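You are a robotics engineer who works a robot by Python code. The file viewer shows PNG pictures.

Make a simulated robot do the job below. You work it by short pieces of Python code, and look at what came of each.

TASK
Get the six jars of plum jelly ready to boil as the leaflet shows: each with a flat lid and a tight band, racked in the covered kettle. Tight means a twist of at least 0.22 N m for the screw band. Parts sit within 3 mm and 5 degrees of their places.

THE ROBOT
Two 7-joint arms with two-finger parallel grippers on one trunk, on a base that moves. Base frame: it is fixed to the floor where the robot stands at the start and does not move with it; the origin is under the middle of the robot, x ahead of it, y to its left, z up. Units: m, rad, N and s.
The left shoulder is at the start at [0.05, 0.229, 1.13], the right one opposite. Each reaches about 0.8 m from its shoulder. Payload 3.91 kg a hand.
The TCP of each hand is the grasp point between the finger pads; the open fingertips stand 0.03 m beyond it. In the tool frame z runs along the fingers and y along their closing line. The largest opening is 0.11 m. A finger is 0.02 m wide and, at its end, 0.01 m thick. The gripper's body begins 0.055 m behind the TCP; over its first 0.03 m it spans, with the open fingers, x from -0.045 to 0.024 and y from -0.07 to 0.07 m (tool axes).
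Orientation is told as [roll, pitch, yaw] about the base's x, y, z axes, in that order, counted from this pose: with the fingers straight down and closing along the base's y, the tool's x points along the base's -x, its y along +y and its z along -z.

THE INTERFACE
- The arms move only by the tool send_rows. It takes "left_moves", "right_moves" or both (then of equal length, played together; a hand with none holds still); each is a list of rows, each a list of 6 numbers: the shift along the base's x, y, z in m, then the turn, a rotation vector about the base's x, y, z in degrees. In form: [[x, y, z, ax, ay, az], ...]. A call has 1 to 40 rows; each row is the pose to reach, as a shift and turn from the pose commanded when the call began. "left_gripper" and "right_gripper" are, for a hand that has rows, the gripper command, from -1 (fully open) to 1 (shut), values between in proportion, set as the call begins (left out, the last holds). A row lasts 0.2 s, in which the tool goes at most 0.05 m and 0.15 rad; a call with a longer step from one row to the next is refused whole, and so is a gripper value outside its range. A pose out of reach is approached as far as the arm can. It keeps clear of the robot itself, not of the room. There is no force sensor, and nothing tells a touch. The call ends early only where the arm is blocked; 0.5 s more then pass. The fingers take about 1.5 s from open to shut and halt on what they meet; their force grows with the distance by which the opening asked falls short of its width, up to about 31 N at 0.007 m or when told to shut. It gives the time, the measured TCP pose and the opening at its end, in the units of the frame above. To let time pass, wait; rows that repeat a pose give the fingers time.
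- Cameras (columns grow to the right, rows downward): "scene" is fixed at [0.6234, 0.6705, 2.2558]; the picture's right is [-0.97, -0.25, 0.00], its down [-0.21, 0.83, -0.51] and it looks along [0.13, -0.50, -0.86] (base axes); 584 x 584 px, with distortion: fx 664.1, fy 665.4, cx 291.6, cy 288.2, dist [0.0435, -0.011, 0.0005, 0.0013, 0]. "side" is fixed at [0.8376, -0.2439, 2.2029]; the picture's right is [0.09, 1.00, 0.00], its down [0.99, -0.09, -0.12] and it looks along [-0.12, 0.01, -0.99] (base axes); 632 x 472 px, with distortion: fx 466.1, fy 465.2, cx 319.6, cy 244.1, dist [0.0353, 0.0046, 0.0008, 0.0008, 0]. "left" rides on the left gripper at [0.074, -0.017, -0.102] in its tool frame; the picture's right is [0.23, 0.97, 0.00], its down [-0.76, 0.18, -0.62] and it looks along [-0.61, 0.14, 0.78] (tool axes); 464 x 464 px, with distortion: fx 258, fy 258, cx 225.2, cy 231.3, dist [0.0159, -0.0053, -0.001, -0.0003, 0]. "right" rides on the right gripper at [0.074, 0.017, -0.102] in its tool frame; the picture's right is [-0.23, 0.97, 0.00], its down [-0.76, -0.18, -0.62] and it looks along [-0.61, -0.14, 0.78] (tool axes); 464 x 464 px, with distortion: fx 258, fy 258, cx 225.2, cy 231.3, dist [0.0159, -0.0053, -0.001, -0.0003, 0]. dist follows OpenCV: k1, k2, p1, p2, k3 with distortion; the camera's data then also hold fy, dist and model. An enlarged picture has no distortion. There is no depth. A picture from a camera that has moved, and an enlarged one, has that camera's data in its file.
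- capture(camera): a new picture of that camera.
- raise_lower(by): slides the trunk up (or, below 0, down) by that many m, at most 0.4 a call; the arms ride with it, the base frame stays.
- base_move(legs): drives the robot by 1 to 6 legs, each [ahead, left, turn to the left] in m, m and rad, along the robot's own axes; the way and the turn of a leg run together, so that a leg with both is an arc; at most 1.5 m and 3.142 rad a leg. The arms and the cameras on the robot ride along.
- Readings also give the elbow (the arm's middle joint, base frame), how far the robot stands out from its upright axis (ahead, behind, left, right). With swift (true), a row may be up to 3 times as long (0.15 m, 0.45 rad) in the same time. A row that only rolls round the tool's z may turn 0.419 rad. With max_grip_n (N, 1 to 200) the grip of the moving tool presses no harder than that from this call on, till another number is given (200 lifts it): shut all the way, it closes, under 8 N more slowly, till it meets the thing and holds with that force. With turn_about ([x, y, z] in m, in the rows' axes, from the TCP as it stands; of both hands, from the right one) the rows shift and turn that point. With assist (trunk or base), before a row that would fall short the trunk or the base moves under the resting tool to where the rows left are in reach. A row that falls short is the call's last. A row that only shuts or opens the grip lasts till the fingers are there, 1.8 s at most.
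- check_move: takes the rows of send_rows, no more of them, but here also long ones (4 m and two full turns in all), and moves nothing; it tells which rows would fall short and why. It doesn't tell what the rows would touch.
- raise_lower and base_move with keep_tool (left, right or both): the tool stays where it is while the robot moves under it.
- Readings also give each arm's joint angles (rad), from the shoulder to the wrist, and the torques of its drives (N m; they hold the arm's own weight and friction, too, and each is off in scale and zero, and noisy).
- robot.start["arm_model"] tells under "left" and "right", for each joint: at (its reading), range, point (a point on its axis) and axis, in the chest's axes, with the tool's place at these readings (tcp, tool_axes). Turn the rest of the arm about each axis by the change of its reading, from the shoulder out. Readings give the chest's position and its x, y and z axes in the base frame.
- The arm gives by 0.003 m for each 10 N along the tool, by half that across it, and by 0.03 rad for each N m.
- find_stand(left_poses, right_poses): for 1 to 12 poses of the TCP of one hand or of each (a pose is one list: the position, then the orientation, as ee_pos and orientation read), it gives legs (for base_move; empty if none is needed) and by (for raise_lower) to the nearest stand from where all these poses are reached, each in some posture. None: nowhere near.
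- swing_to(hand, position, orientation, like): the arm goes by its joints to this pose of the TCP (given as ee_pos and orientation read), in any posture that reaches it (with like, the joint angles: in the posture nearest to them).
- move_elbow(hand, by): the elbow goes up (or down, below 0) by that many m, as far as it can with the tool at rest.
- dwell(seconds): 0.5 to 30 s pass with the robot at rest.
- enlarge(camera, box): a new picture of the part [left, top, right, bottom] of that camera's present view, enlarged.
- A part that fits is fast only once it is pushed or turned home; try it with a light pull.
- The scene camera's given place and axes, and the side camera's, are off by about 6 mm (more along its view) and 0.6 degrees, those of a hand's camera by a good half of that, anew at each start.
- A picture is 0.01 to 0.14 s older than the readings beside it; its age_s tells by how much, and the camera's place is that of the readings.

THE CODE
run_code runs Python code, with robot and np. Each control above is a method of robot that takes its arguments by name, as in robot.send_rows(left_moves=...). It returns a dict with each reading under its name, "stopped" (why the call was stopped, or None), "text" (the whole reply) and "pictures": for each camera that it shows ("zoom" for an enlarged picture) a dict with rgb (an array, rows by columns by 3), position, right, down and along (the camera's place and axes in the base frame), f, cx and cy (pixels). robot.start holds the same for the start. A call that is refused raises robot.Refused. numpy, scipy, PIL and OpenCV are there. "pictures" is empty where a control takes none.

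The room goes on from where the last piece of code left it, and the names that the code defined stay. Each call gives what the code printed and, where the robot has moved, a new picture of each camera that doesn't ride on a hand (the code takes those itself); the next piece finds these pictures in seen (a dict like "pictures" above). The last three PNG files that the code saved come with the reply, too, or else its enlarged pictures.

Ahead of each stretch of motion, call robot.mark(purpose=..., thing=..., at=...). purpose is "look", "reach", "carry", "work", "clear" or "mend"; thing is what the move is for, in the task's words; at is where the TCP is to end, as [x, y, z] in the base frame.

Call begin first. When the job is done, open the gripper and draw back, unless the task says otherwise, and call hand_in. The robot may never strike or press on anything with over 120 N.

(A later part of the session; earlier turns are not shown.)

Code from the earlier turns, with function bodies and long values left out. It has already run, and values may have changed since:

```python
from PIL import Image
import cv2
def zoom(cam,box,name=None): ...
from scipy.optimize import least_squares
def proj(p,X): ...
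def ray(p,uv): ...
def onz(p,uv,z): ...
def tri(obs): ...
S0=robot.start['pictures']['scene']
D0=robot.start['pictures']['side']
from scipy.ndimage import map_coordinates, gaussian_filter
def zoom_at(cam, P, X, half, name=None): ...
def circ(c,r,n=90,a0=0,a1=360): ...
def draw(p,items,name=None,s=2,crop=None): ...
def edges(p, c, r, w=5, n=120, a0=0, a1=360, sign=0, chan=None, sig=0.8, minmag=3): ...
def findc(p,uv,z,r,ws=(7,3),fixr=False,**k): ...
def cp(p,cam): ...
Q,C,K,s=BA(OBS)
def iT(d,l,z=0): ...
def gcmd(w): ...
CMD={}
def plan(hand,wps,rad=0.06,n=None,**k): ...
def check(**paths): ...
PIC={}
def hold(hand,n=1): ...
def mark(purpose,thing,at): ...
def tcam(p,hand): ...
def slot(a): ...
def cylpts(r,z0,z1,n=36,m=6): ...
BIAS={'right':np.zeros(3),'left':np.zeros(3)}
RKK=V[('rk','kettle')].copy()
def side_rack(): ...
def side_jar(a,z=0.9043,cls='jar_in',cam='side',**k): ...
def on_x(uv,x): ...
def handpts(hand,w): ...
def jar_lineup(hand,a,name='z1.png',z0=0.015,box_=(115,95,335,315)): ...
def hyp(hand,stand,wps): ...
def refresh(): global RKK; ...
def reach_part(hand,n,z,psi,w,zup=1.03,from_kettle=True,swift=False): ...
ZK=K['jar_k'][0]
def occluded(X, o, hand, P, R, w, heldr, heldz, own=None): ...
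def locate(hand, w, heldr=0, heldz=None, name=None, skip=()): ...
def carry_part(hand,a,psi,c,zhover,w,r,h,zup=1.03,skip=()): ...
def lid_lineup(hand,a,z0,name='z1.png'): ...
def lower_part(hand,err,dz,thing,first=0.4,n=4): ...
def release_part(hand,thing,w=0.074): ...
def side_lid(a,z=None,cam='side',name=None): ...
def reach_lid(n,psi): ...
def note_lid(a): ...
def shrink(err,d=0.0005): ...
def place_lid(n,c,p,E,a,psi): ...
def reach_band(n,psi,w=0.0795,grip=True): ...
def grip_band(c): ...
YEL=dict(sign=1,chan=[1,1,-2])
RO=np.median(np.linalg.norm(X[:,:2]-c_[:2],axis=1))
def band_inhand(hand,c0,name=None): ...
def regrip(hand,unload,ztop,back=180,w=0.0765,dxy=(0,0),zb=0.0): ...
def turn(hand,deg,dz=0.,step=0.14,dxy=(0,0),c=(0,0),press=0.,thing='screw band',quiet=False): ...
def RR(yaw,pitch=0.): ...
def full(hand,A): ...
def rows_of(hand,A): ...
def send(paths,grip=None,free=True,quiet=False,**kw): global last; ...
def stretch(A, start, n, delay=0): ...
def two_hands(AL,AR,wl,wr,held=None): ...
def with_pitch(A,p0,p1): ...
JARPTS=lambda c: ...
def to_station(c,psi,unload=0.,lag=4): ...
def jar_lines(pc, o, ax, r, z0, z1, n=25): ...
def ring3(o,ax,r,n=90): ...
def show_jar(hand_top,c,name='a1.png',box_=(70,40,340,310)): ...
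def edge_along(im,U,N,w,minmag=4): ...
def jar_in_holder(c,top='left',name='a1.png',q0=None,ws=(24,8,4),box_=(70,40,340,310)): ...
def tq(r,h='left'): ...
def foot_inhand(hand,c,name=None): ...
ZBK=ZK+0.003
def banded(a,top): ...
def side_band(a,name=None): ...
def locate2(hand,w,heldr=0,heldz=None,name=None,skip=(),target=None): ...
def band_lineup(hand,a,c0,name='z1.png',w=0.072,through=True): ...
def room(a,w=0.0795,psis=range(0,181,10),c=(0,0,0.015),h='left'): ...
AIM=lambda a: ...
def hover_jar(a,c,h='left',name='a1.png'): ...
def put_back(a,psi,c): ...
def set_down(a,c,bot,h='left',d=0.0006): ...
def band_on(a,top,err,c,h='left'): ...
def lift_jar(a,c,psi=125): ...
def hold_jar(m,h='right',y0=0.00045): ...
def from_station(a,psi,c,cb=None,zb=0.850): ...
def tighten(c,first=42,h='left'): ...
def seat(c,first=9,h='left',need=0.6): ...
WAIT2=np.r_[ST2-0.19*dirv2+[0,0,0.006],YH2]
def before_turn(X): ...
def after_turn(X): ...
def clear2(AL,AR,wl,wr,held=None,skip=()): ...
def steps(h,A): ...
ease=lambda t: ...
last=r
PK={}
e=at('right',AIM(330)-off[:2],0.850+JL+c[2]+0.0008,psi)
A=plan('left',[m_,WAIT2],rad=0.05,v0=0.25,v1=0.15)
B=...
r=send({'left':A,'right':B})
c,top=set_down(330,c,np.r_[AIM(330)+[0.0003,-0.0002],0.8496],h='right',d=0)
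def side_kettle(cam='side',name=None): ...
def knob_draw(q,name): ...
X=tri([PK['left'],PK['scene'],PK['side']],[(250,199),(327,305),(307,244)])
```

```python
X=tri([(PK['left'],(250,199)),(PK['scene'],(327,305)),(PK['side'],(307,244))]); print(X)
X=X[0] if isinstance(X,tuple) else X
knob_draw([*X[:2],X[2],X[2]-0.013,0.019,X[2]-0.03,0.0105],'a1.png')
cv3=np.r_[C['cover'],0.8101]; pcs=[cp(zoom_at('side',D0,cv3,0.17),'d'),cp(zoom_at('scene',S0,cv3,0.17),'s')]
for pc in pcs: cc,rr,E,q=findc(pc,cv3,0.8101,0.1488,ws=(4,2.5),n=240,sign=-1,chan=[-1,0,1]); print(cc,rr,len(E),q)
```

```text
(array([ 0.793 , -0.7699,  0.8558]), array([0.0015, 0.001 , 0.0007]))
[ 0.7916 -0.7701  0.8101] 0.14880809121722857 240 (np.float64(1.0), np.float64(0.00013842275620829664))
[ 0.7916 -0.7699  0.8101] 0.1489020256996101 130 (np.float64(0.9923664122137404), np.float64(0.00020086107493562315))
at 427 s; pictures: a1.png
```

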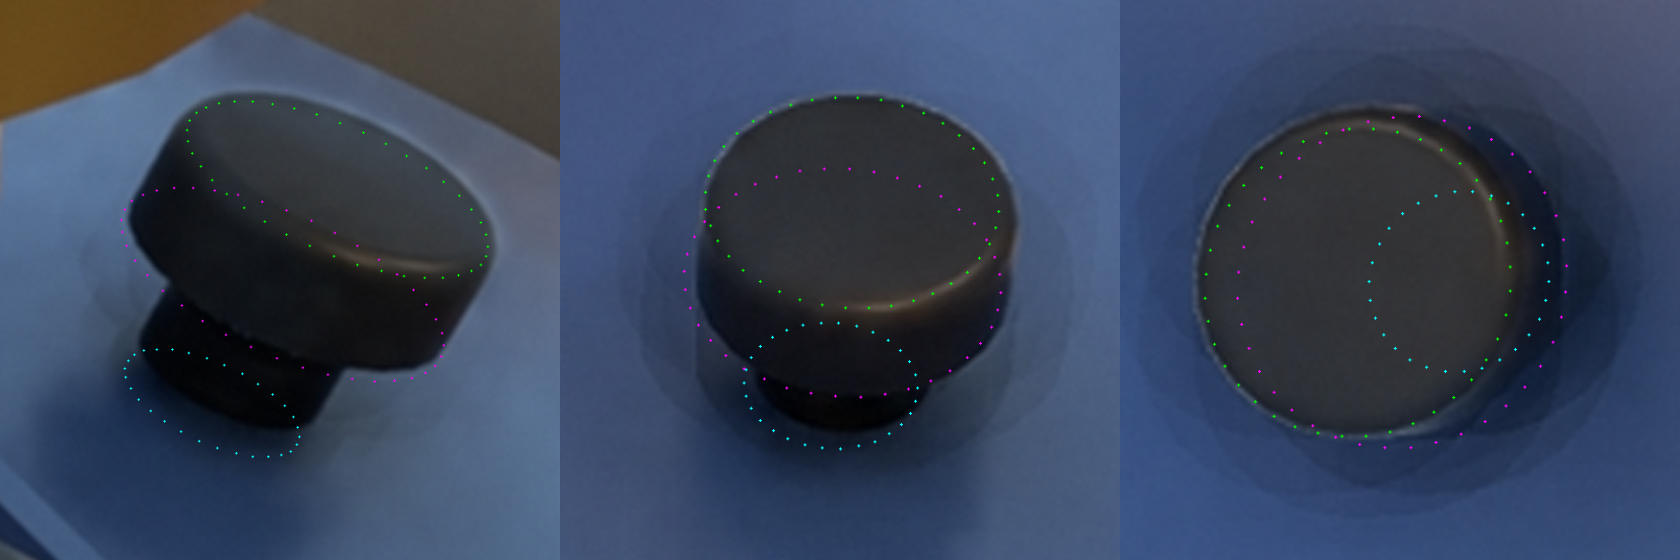

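```python
C['cover']=np.array([0.7916,-0.7700]); hand='right'; BIAS['right']=np.array([-0.0007,0.0003,0.0015])
A,g=reach_part('right','cover',0.8650,-31,0.0775); print(np.round(A[:,:3],3))
release_part('right','jar of plum jelly',0.0775); print(last['right_width']); assert last['right_width']>0.075
A=np.vstack([A,A[-1:]]); mark('reach','cover',g); r=send({'right':A})
K['knob']=np.array([0.856,0.0185]); p=zoom('right',[150,140,310,300]); pc=tcam(p,'right')
P,R,_=PIC['right']; kt=R.T@(np.r_[C['cover'],0.856]-P); print(kt); draw(pc,[circ(kt,0.0175),circ(kt+[0,0,0.0125],0.019)],'a1.png')
side_rack(); [side_band(a) for a in (330,30,90,150,210,270)]; zoom_at('side',D0,np.r_[C['kettle'],0.9],0.16,'a2.png'); zoom_at('scene',S0,np.r_[C['kettle'],0.9],0.17,'a3.png')
```

```text
17 {('hand', 'jar1'): (0.0055, 0.923), ('hand', 'jar3'): (0.0058, 0.933), ('hand', 'jar4'): (0.002, 0.923), ('hand', 'cover'): (0.0085, 0.864)} every row is in reach
[[ 1.013 -0.418  0.936]
 [ 1.013 -0.418  0.964]
 [ 1.013 -0.418  1.005]
 [ 0.996 -0.445  1.03 ]
 [ 0.972 -0.483  1.03 ]
 [ 0.949 -0.521  1.03 ]
 [ 0.925 -0.559  1.028]
 [ 0.901 -0.597  1.022]
 [ 0.878 -0.634  1.012]
 [ 0.855 -0.671  1.002]
 [ 0.831 -0.708  0.992]
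 [ 0.809 -0.744  0.979]
 [ 0.793 -0.769  0.949]
 [ 0.792 -0.77   0.914]
 [ 0.792 -0.77   0.888]
 [ 0.792 -0.77   0.872]
 [ 0.792 -0.77   0.864]]
0.0779
t=431.5 right n=18 cmd [ 0.7923 -0.7703  0.8635] -31.0 err mm/mrad [ 0.8  1.4  0.2 -3.4] tilt [-1.7 -1. ] w 0.0779 q [1.201, 1.211, -1.539, 0.892, -1.473, 1.243, -2.632] tq [9.7, 6.58, 3.16, -0.29, 0.04, 0.0, 0.03] chest z 1.1943
[-0.     -0.0018  0.0077]
rack moved mm/mrad [ 0.14 -0.18 -2.86] 25
band on 330 [ 1.0134 -0.4199  0.9078] 120 [1.     0.0001] off ring mm [ 0.05 -0.79] off stored [-0.5   0.53]
band on 30 [ 1.0459 -0.3395  0.9078] 120 [1.     0.0001] off ring mm [-1.68  0.63] off stored [0.15 0.01]
band on 90 [ 0.9963 -0.273   0.9078] 120 [1. 0.] off ring mm [-0.08 -2.04] off stored [ 0.26 -0.09]
band on 150 [ 0.9109 -0.2803  0.9078] 120 [1. 0.] off ring mm [0.14 0.4 ] off stored [ 0.14 -0.02]
band on 210 [ 0.8763 -0.3599  0.9078] 120 [1. 0.] off ring mm [-0.21 -0.2 ] off stored [0.01 0.02]
band on 270 [ 0.9272 -0.4276  0.9078] 120 [1.     0.0001] off ring mm [-0.6   1.27] off stored [0.01 0.12]
at 432 s; pictures: scene, side, a1.png, a2.png, a3.png
```

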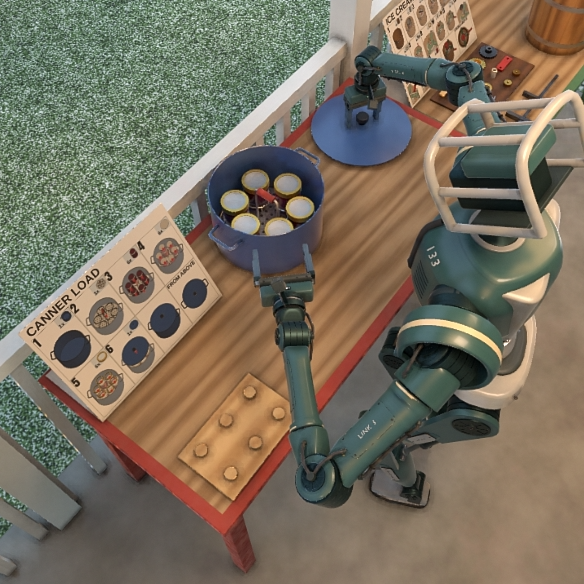

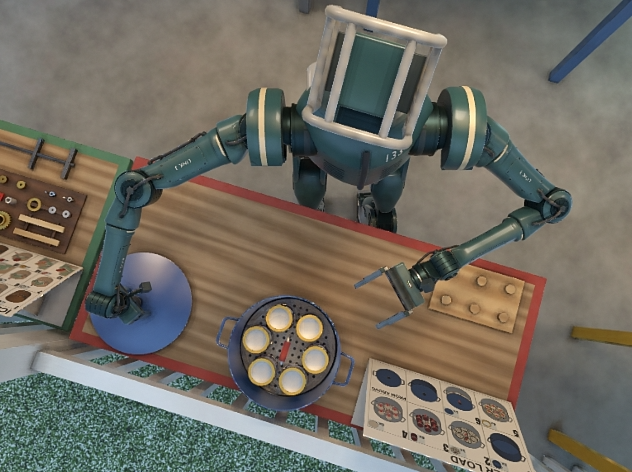

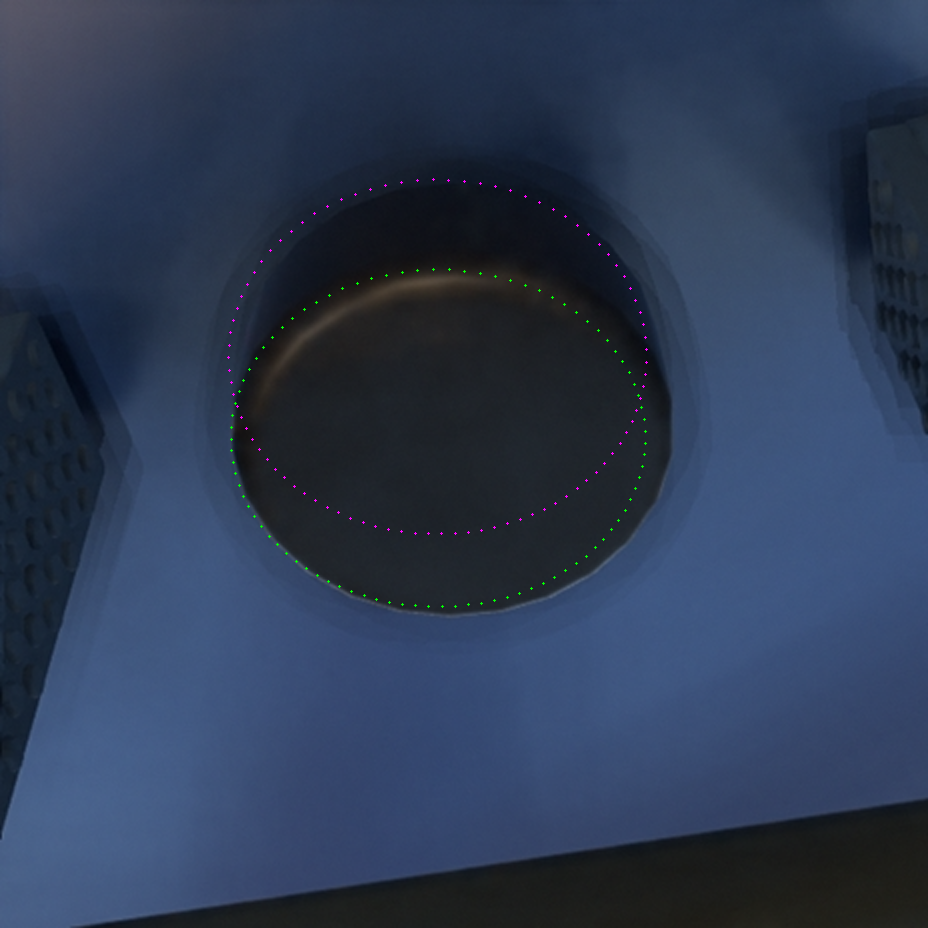

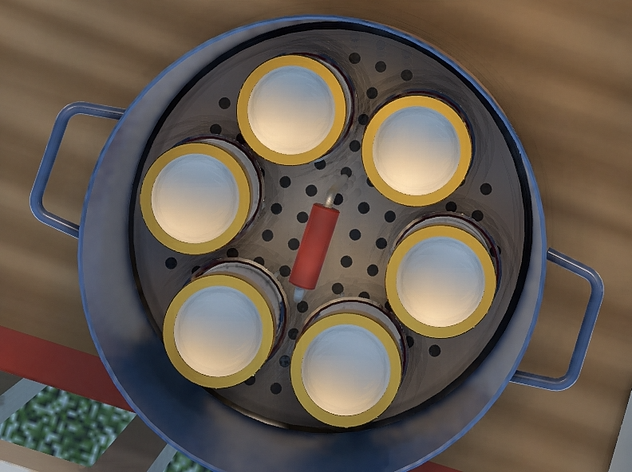

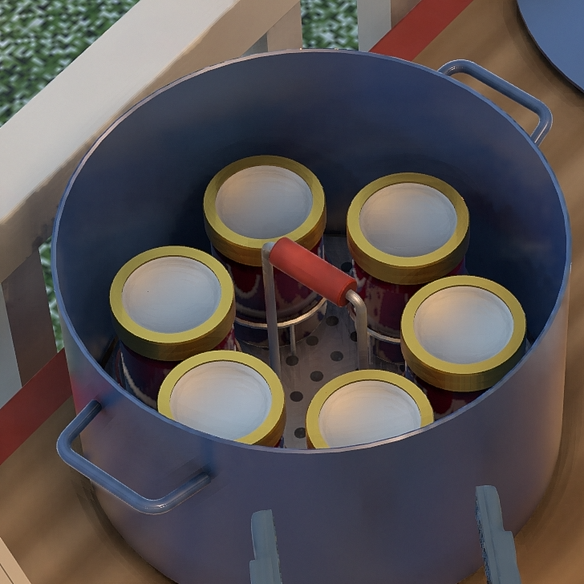

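```python
for a in (330,30,90,150,210,270):
    c_=np.r_[C[f'k{a}'],ZBK]; pcs=[cp(zoom_at('side',D0,c_,0.05),'d'),cp(zoom_at('scene',S0,c_,0.05),'s')]; obs=[]
    for i,pc in enumerate(pcs):
        d=pc['position']-c_; an=np.degrees(np.arctan2(d[1],d[0]))
        if i==0: E=edges(pc,c_,0.0288,w=4,n=90,**YEL); obs.append((pc,ray(pc,E),0.0288))
        else:
            E=edges(pc,c_,RO-0.0005,w=4,n=50,a0=an+115,a1=an+245,sign=-1,chan=[1,1,-2],minmag=12); obs.append((pc,ray(pc,E),RO-0.0005))
            if a not in (90,150): E=edges(pc,c_,0.0288,w=4,n=50,a0=an-65,a1=an+65,**YEL); obs.append((pc,ray(pc,E),0.0288))
    def f(q):
        n=np.r_[q[3:5],1.] if len(q)>3 else np.array([0,0,1.]); return np.concatenate([np.linalg.norm(pc['position']+v*(((q[:3]-pc['position'])@n)/(v@n))[:,None]-q[:3],axis=1)-r_ for pc,v,r_ in obs])
    s_=least_squares(f,c_,loss='cauchy',f_scale=.0002,x_scale=.001); s2=least_squares(f,np.r_[s_.x,0,0],loss='cauchy',f_scale=.0002,x_scale=[.001]*3+[.01]*2)
    print(a,'above rim mm',round((s_.x[2]-ZK)*1000,2),'off ring',np.round((s_.x[:2]-slot(a))*1000,2),'tilt deg',np.round(np.degrees(s2.x[3:]),1),round(np.median(np.abs(s_.fun))*1000,3))
zoom('scene',[10,195,240,425],'a1.png'); im=Image.open('a1.png'); im.rotate(-42,Image.BICUBIC,expand=True).resize((1300,1300),Image.BICUBIC).crop((0,250,1300,1050)).save('a1.png')
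```

```text
330 above rim mm 3.5 off ring [-0.08 -0.66] tilt deg [-0.3  0.6] 0.187
30 above rim mm 3.58 off ring [-1.85  0.75] tilt deg [-0.4  0.8] 0.205
90 above rim mm 3.7 off ring [-0.24 -1.98] tilt deg [ 0.1 -1.1] 0.132
150 above rim mm 3.98 off ring [0.01 0.45] tilt deg [ 0.5 -1.1] 0.125
210 above rim mm 3.11 off ring [-0.24 -0.14] tilt deg [-0.2  0.9] 0.182
270 above rim mm 3.74 off ring [-0.69  1.45] tilt deg [-0.3  0.7] 0.194
at 432 s; pictures: a1.png
```

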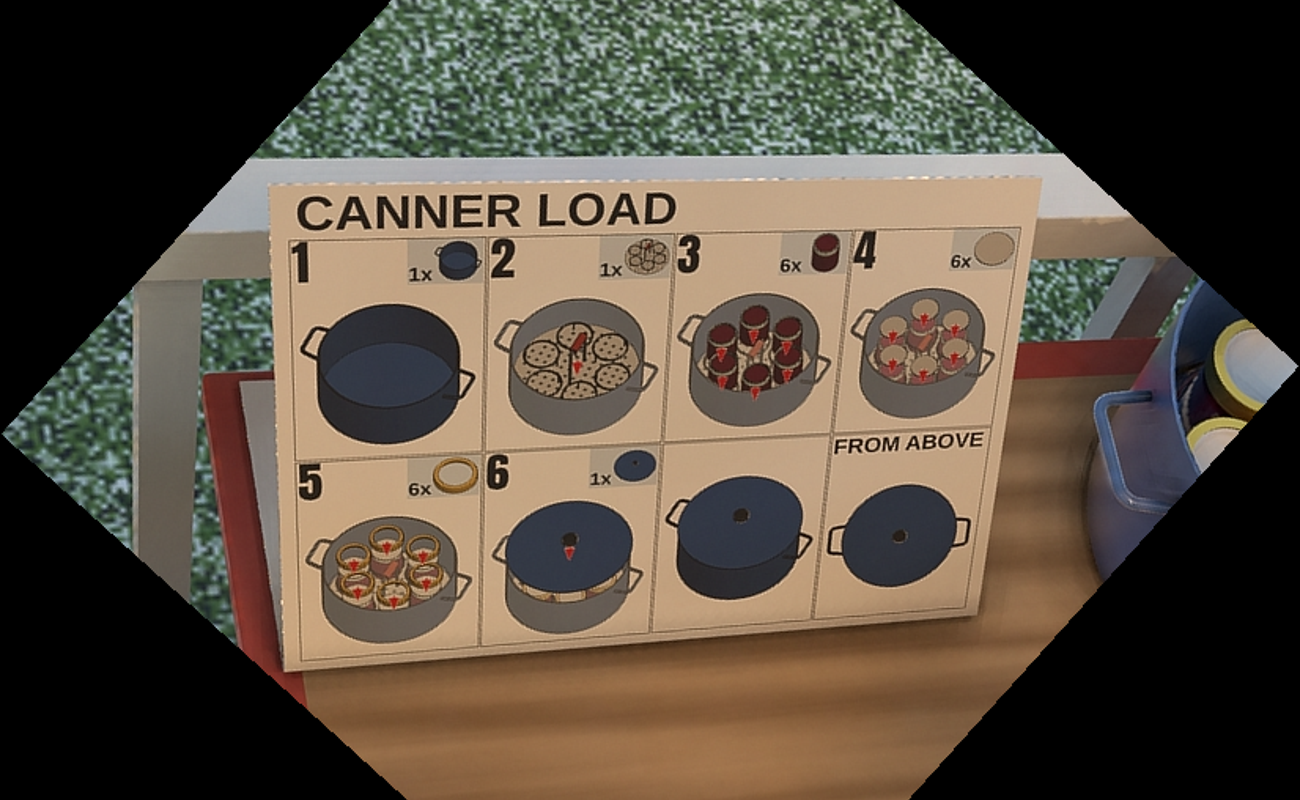

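```python
s0=CMD['right'].copy(); mark('carry','cover',s0+[0,0,0.02,0])
r=send({'right':hold('right',2)},grip={'right':1},free=False,max_grip_n=200); assert 0.034<r['right_width']<0.040
p0=zoom('right',[150,140,310,300])
f=np.linspace(0,1,4)[1:]; r=send({'right':np.array([s0+[0,0,0.02*(3*t*t-2*t**3),0] for t in f])},free=False)
p1=zoom('right',[150,140,310,300]); Image.fromarray(np.hstack([p0['rgb'],p1['rgb']])).save('a1.png')
def cover_fit(c0,name=None,ws=(8,4,2.5)):
    c_=np.array(c0,float); q=np.r_[c_,0,0]; pcs=[cp(zoom_at('side',D0,c_,0.17),'d'),cp(zoom_at('scene',S0,c_,0.17),'s')]
    for w in ws:
        obs=[]
        for i,pc in enumerate(pcs):
            n=np.r_[q[3:5],1.]; X=ring3(q[:3],n/np.linalg.norm(n),0.1488,240); U=proj(pc,X); T_=np.gradient(U,axis=0); N=np.c_[T_[:,1],-T_[:,0]]; N/=np.linalg.norm(N,axis=1,keepdims=True); N*=np.sign(np.sum(N*(U-proj(pc,q[:3])),1))[:,None]
            im=gaussian_filter(pc['rgb'].astype(float)@np.array([-0.5,0,1.]),0.8); E,idx=edge_along(im,U,N,w,minmag=5); obs.append((pc,ray(pc,E),E))
        def f(q):
            n=np.r_[q[3:5],1.]; return np.concatenate([np.linalg.norm(pc['position']+v*(((q[:3]-pc['position'])@n)/(v@n))[:,None]-q[:3],axis=1)-0.1488 for pc,v,E in obs])
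        s_=least_squares(f,q,loss='cauchy',f_scale=.0006 if w>5 else .0002,x_scale=[.001]*3+[.01]*2); q=s_.x
    print('cover',q[:3],'tilt deg',np.round(np.degrees(q[3:]),2),[len(o[2]) for o in obs],round(np.median(np.abs(s_.fun))*1000,3))
    if name:
        ims=[]; n=np.r_[q[3:5],1.]
        for pc,v,E in obs:
            qq=dict(pc); im=pc['rgb'].copy()
            for e_ in E: cv2.circle(im,(int(round(e_[0])),int(round(e_[1]))),1,(255,0,0),-1)
            qq['rgb']=im; im=draw(qq,[ring3(q[:3],n/np.linalg.norm(n),0.1488,120)],None); ims.append(cv2.resize(im,(int(im.shape[1]*800/im.shape[0]),800),interpolation=cv2.INTER_AREA))
        Image.fromarray(np.hstack(ims)).save(name)
    return q
q=cover_fit(np.r_[C['cover'],0.8101+0.0185],'a2.png'); P,R,_=PIC['right']; cc=R.T@(q[:3]-P); print('cover in hand',cc)
```

```text
t=432.7 right n=2 cmd [ 0.7923 -0.7703  0.8635] -31.0 err mm/mrad [ 0.6  1.2  0.3 -3.4] tilt [-3.6 -1.2] w 0.0369 q [1.201, 1.211, -1.539, 0.892, -1.473, 1.243, -2.632] tq [9.63, 6.15, 3.31, -0.25, 0.13, -0.02, 0.01] chest z 1.1943
t=433.7 right n=3 cmd [ 0.7923 -0.7703  0.8835] -31.0 err mm/mrad [ 0.   0.8  1.2 -1.5] tilt [-1.5 -0.4] w 0.0369 q [1.241, 1.239, -1.527, 0.93, -1.496, 1.292, -2.618] tq [10.76, 5.92, 4.24, -0.44, 0.12, -0.06, -0.03] chest z 1.1943
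cover [ 0.7916 -0.7705  0.8313] tilt deg [-0.03 -0.02] [191, 179] 0.102
cover in hand [-0.0003 -0.0012  0.0534]
at 434 s; pictures: scene, side, a1.png, a2.png
```

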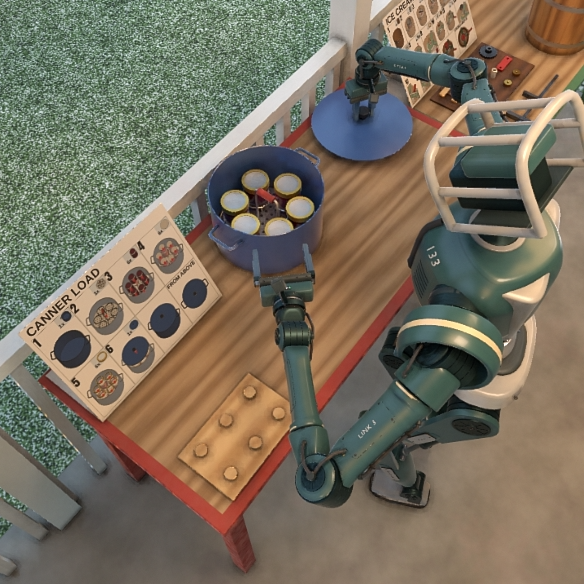

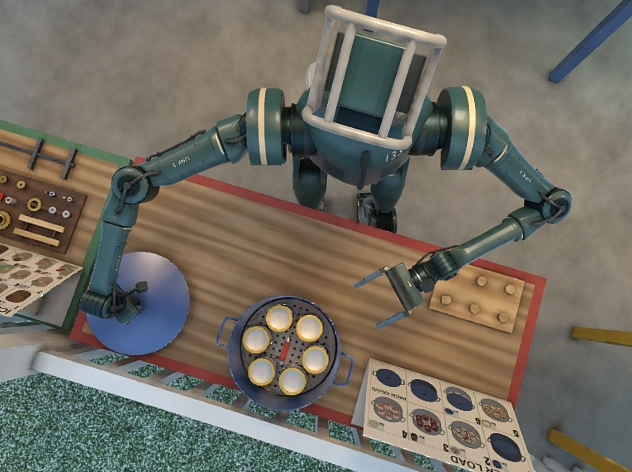

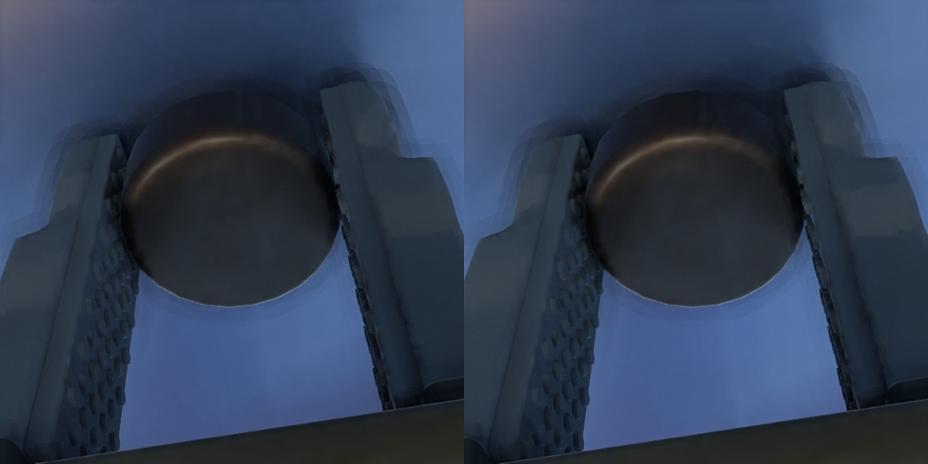

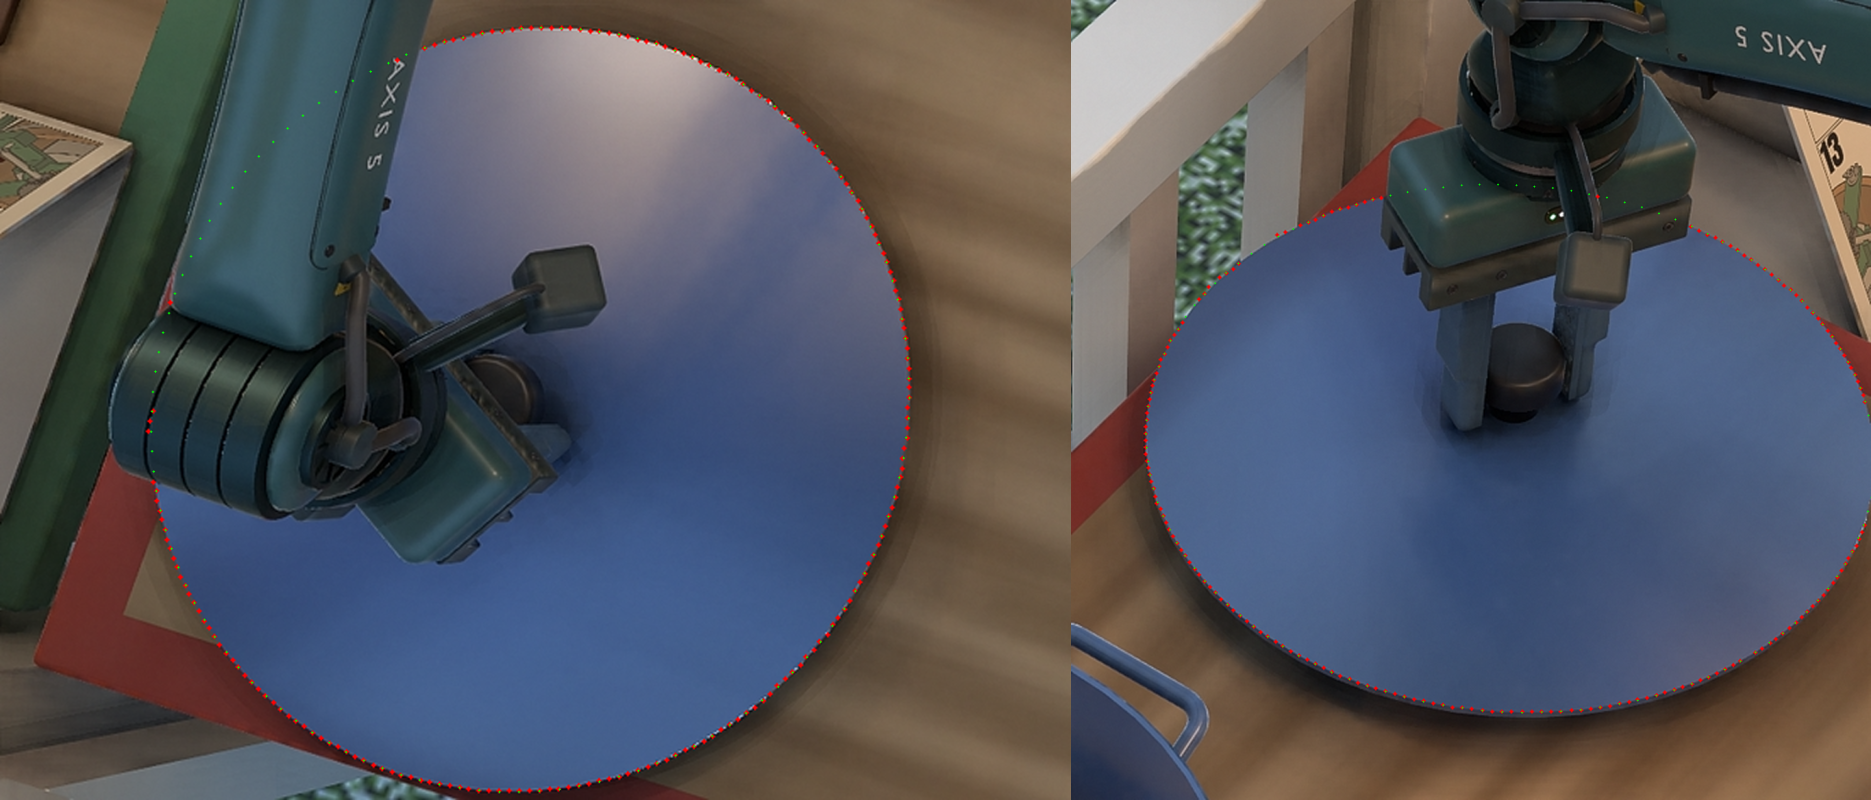

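```python
KC=np.array([0.9617,-0.3491]); offc=q[:3]-CMD['right'][:3]; s0=CMD['right'].copy(); e=np.r_[np.r_[KC,0.988]-offc,s0[3]]; d=e-s0; d[2]=0; d/=np.linalg.norm(d[:2])
w1=s0+d*0.085; w1[2]=1.07; w2=e.copy(); w2[2]=1.066
B=plan('right',[w1,w2,e],rad=[0.05,0.022],v=0.04,acc=0.25,v0=0.15,v1=0.06); B=np.vstack([B,B[-1:]])
COV=np.vstack([cylpts(0.149,0.0534,0.057,n=120,m=2),cylpts(0.142,0.057,0.065,n=120,m=2)])
Bd=np.vstack([B[:-1]+(B[1:]-B[:-1])*t for t in (0,.33,.66)]); cl=clear2(hold('left'),Bd,0.1,0.037,('right',COV),skip=('cover',)); print(len(B),cl); ck=check(right=B); assert 'every row' in ck,ck
assert cl['held-hand'][0]>0.03 and all(v[0]>0.006 for v in cl.values())
mark('carry','cover',e); r=send({'right':B})
q=cover_fit(np.r_[KC,0.988],'a2.png'); print('off mm',np.round((q[:2]-KC)*1000,2)); zoom('left',[60,20,400,360],'a1.png')
```

```text
20 {'hands': (0.1512, 18), 'held-hand': (0.0977, 16), ('held', 'table'): (0.0299, 0), ('held', 'kettle'): (0.0072, 18)}
t=437.8 right n=20 cmd [ 0.9624 -0.3489  1.0402] -31.0 err mm/mrad [ 0.7  1.3 -0.  -3.2] tilt [-2.9 -1.2] w 0.0369 q [1.576, 0.545, -1.471, 1.276, -1.599, 1.672, -1.567] tq [17.16, -0.1, 5.33, 0.39, 0.05, -0.01, -0.05] chest z 1.1978
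cover [ 0.9631 -0.3482  0.985 ] tilt deg [-0.29  0.65] [222, 157] 0.107
off mm [1.36 0.93]
at 438 s; pictures: scene, side, a2.png, a1.png
```

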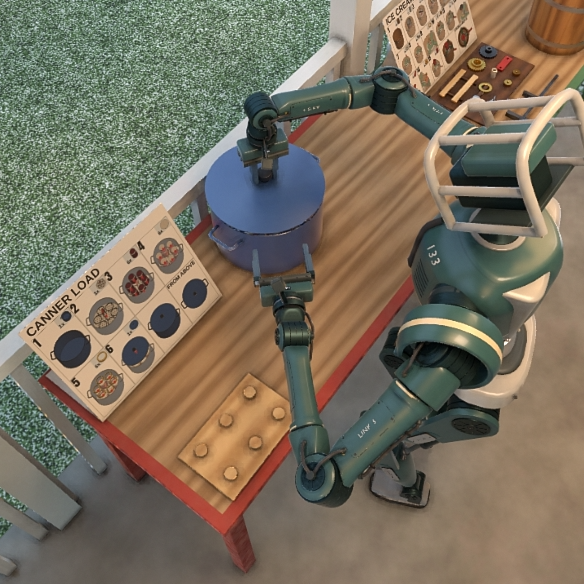

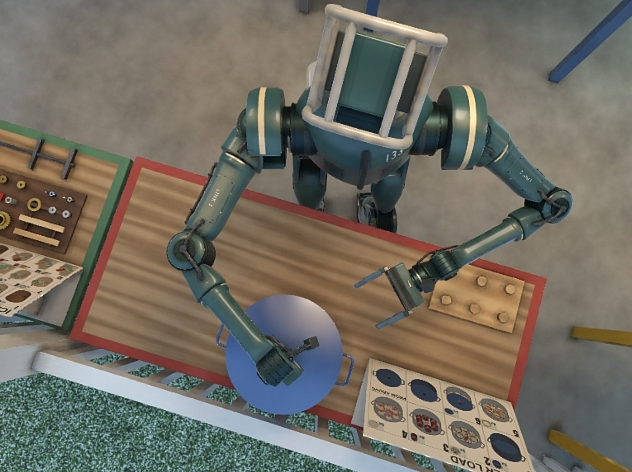

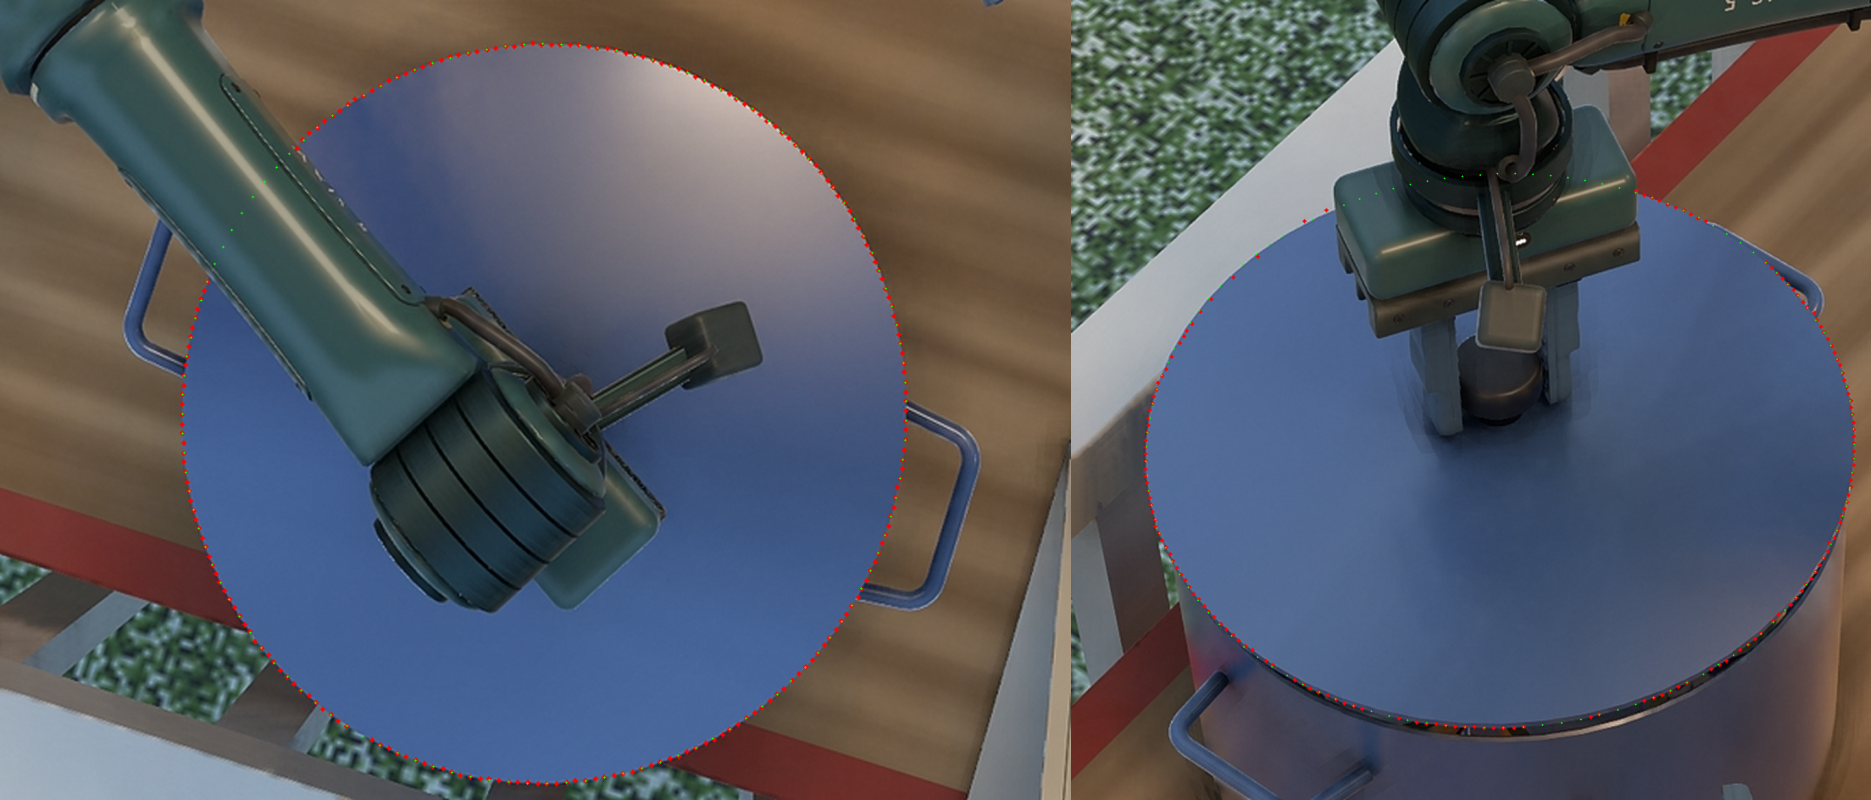

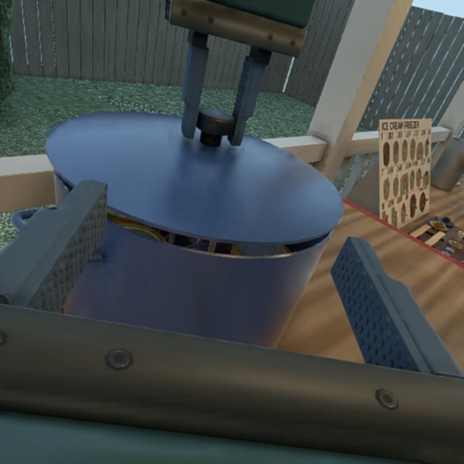

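```python
lower_part('right',np.array([0.0009,0.0008]),-0.0175,'cover',first=0.35,n=6)
q=cover_fit(np.r_[KC,0.9714],'a2.png',ws=(4,2.5)); print('off mm',np.round((q[:2]-KC)*1000,2)); zoom('left',[70,80,330,240],'a1.png')
```

```text
t=439.1 right n=6 cmd [ 0.9615 -0.3497  1.0227] -31.0 err mm/mrad [-0.7  0.5  3.4 -3.4] tilt [-1.2  0.2] w 0.0369 q [1.552, 0.555, -1.478, 1.288, -1.611, 1.648, -1.566] tq [15.2, 0.41, 4.55, 0.54, 0.11, 0.01, 0.04] chest z 1.1978
cover [ 0.9614 -0.3501  0.9717] tilt deg [0.05 0.02] [223, 200] 0.094
off mm [-0.29 -1.02]
at 439 s; pictures: scene, side, a2.png, a1.png
```

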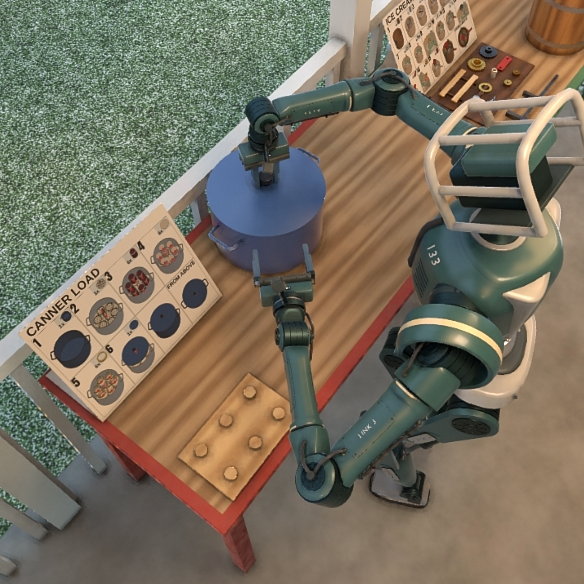

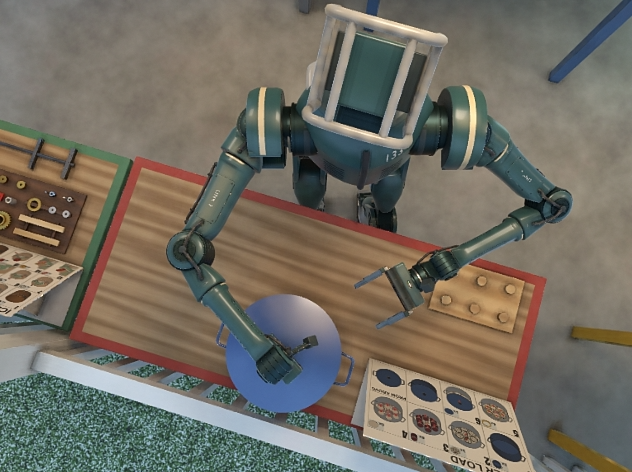

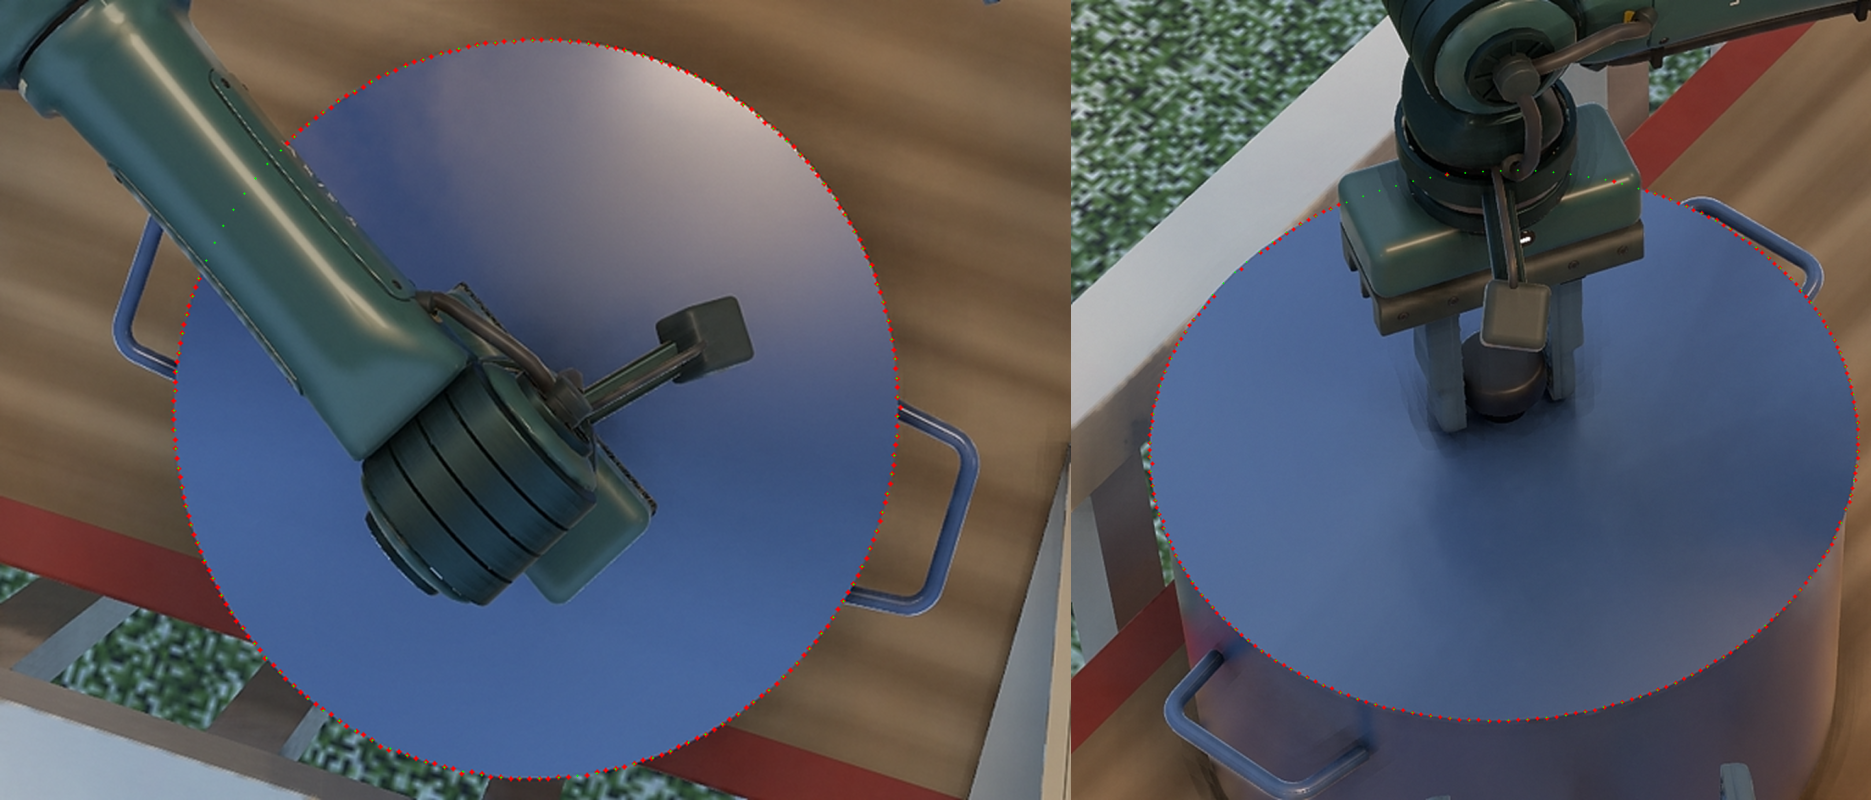

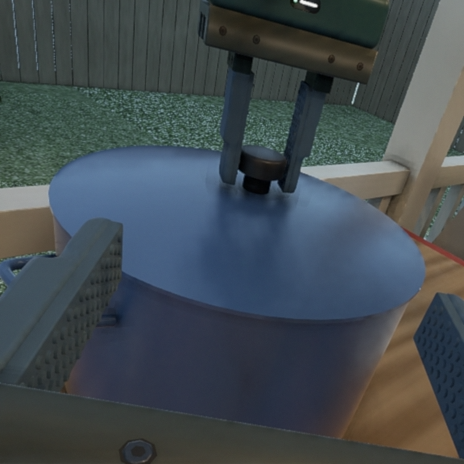

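```python
s0=CMD['right'].copy(); e=np.r_[iT(0.20,0.38,1.09),s0[3]]; w1=s0+[0,0,0.065,0]
B=plan('right',[w1,e],rad=0.03,v0=0.15,v1=0.12); ck=check(right=B); assert 'every row' in ck,ck; print(clear2(hold('left'),B,0.1,0.07,skip=('cover',)))
mark('clear','cover',e); r=send({'right':hold('right')},grip={'right':gcmd(0.07)},free=False,quiet=True); print(r['right_width']); assert r['right_width']>0.06
r=send({'right':B},grip={'right':-1})
q=cover_fit(np.r_[KC,0.9717],'a2.png',ws=(4,2.5)); print('off mm',np.round((q[:2]-KC)*1000,2)); zoom('left',[70,80,330,240],'a1.png')
Image.fromarray(np.hstack([cv2.resize(S0['rgb'],(800,800),interpolation=cv2.INTER_CUBIC),cv2.resize(robot.capture(camera='scene')['pictures']['scene']['rgb'],(800,800),interpolation=cv2.INTER_CUBIC)])).save('a3.png')
```

```text
{'hands': (0.1495, 0)}
0.0701
t=442.7 right n=12 cmd [ 0.6718 -0.4872  1.09  ] -31.0 err mm/mrad [-0.8  0.9 -0.6 -3.4] tilt [-1.9 -2.6] w 0.1101 q [1.6, 1.604, -1.265, 2.328, -1.339, 1.813, -1.543] tq [4.55, -0.79, 3.6, -0.93, 0.08, 0.12, 0.05] chest z 1.1978
cover [ 0.9613 -0.3501  0.9717] tilt deg [0.06 0.03] [239, 234] 0.089
off mm [-0.4  -1.01]
at 443 s; pictures: scene, side, a2.png, a1.png, a3.png
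```

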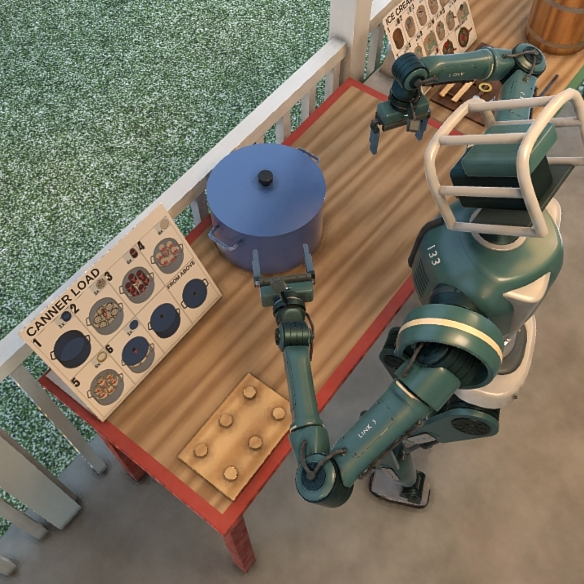

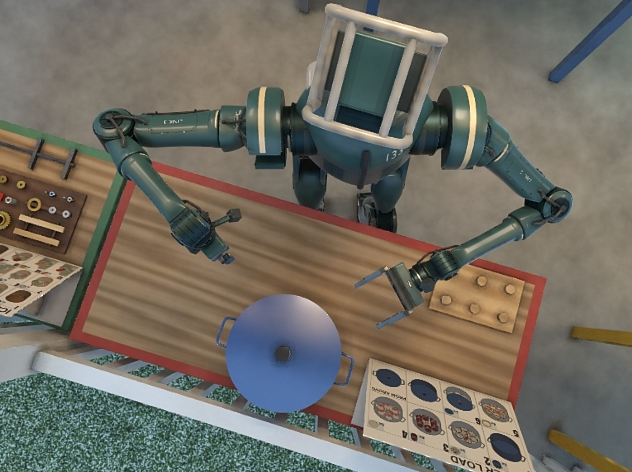

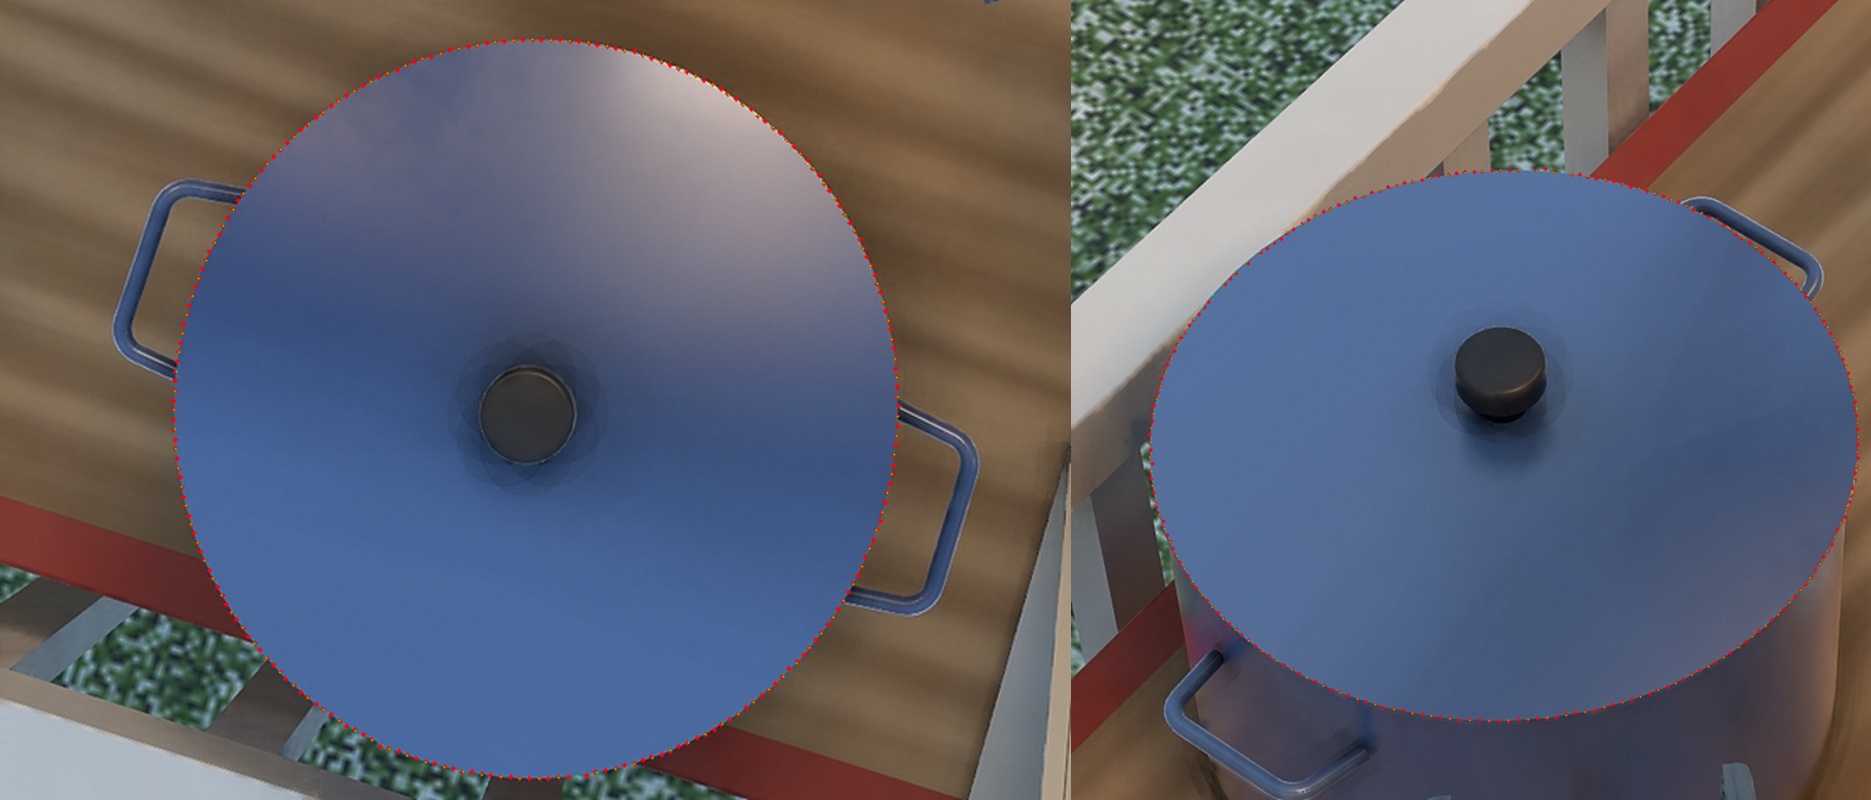

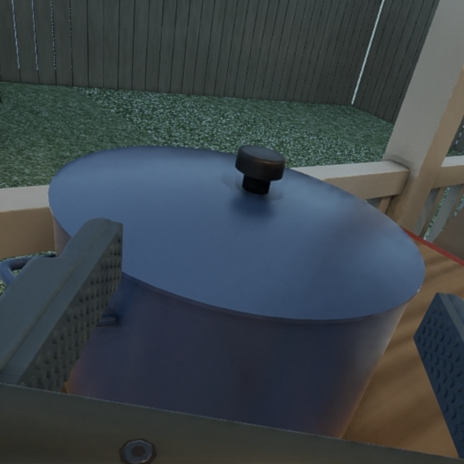

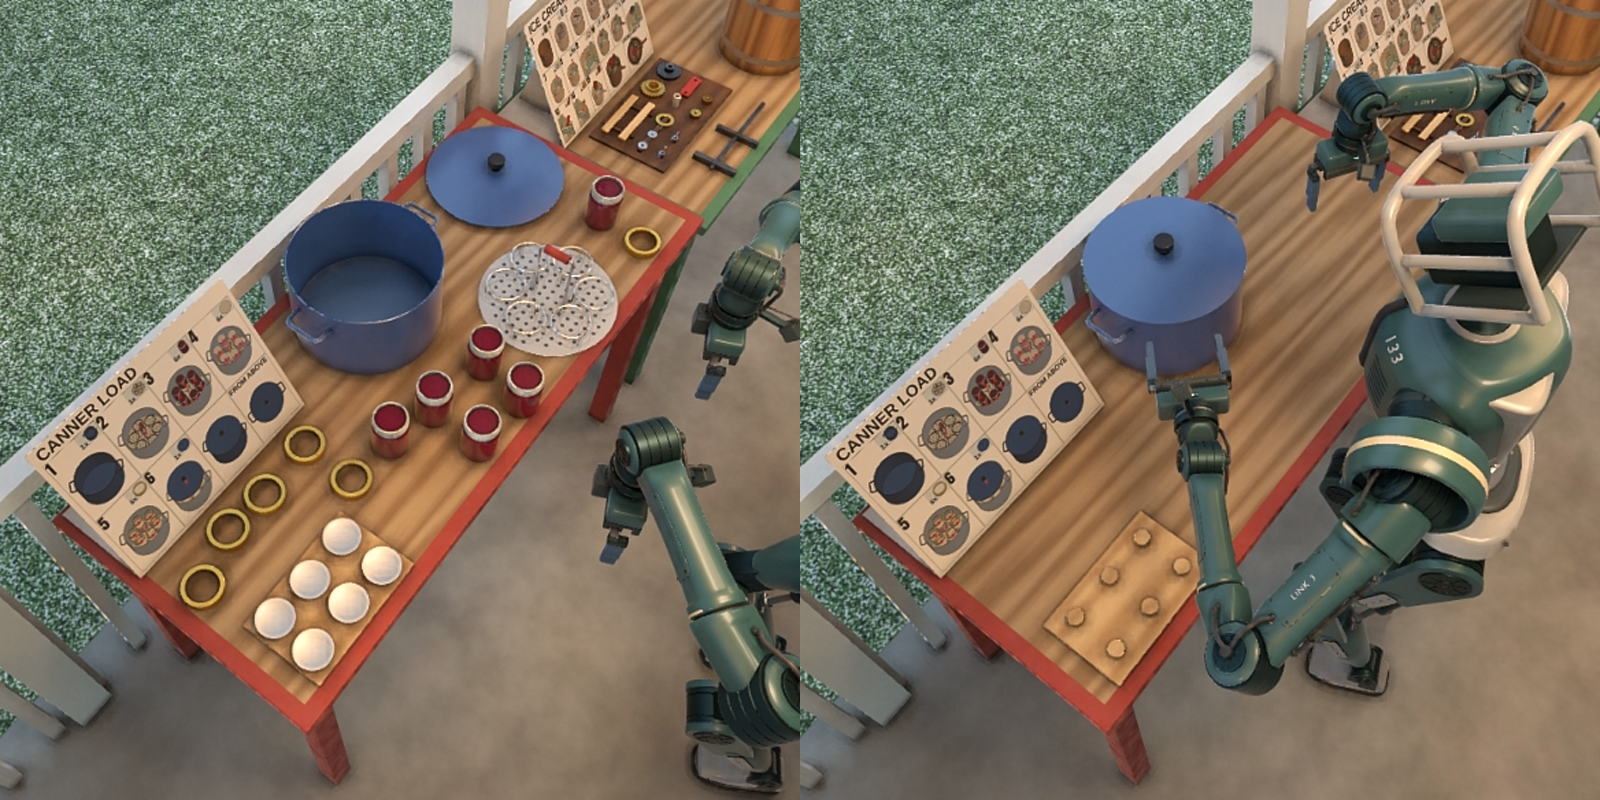

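Request:
hand_in()

```text
Handed in.
```

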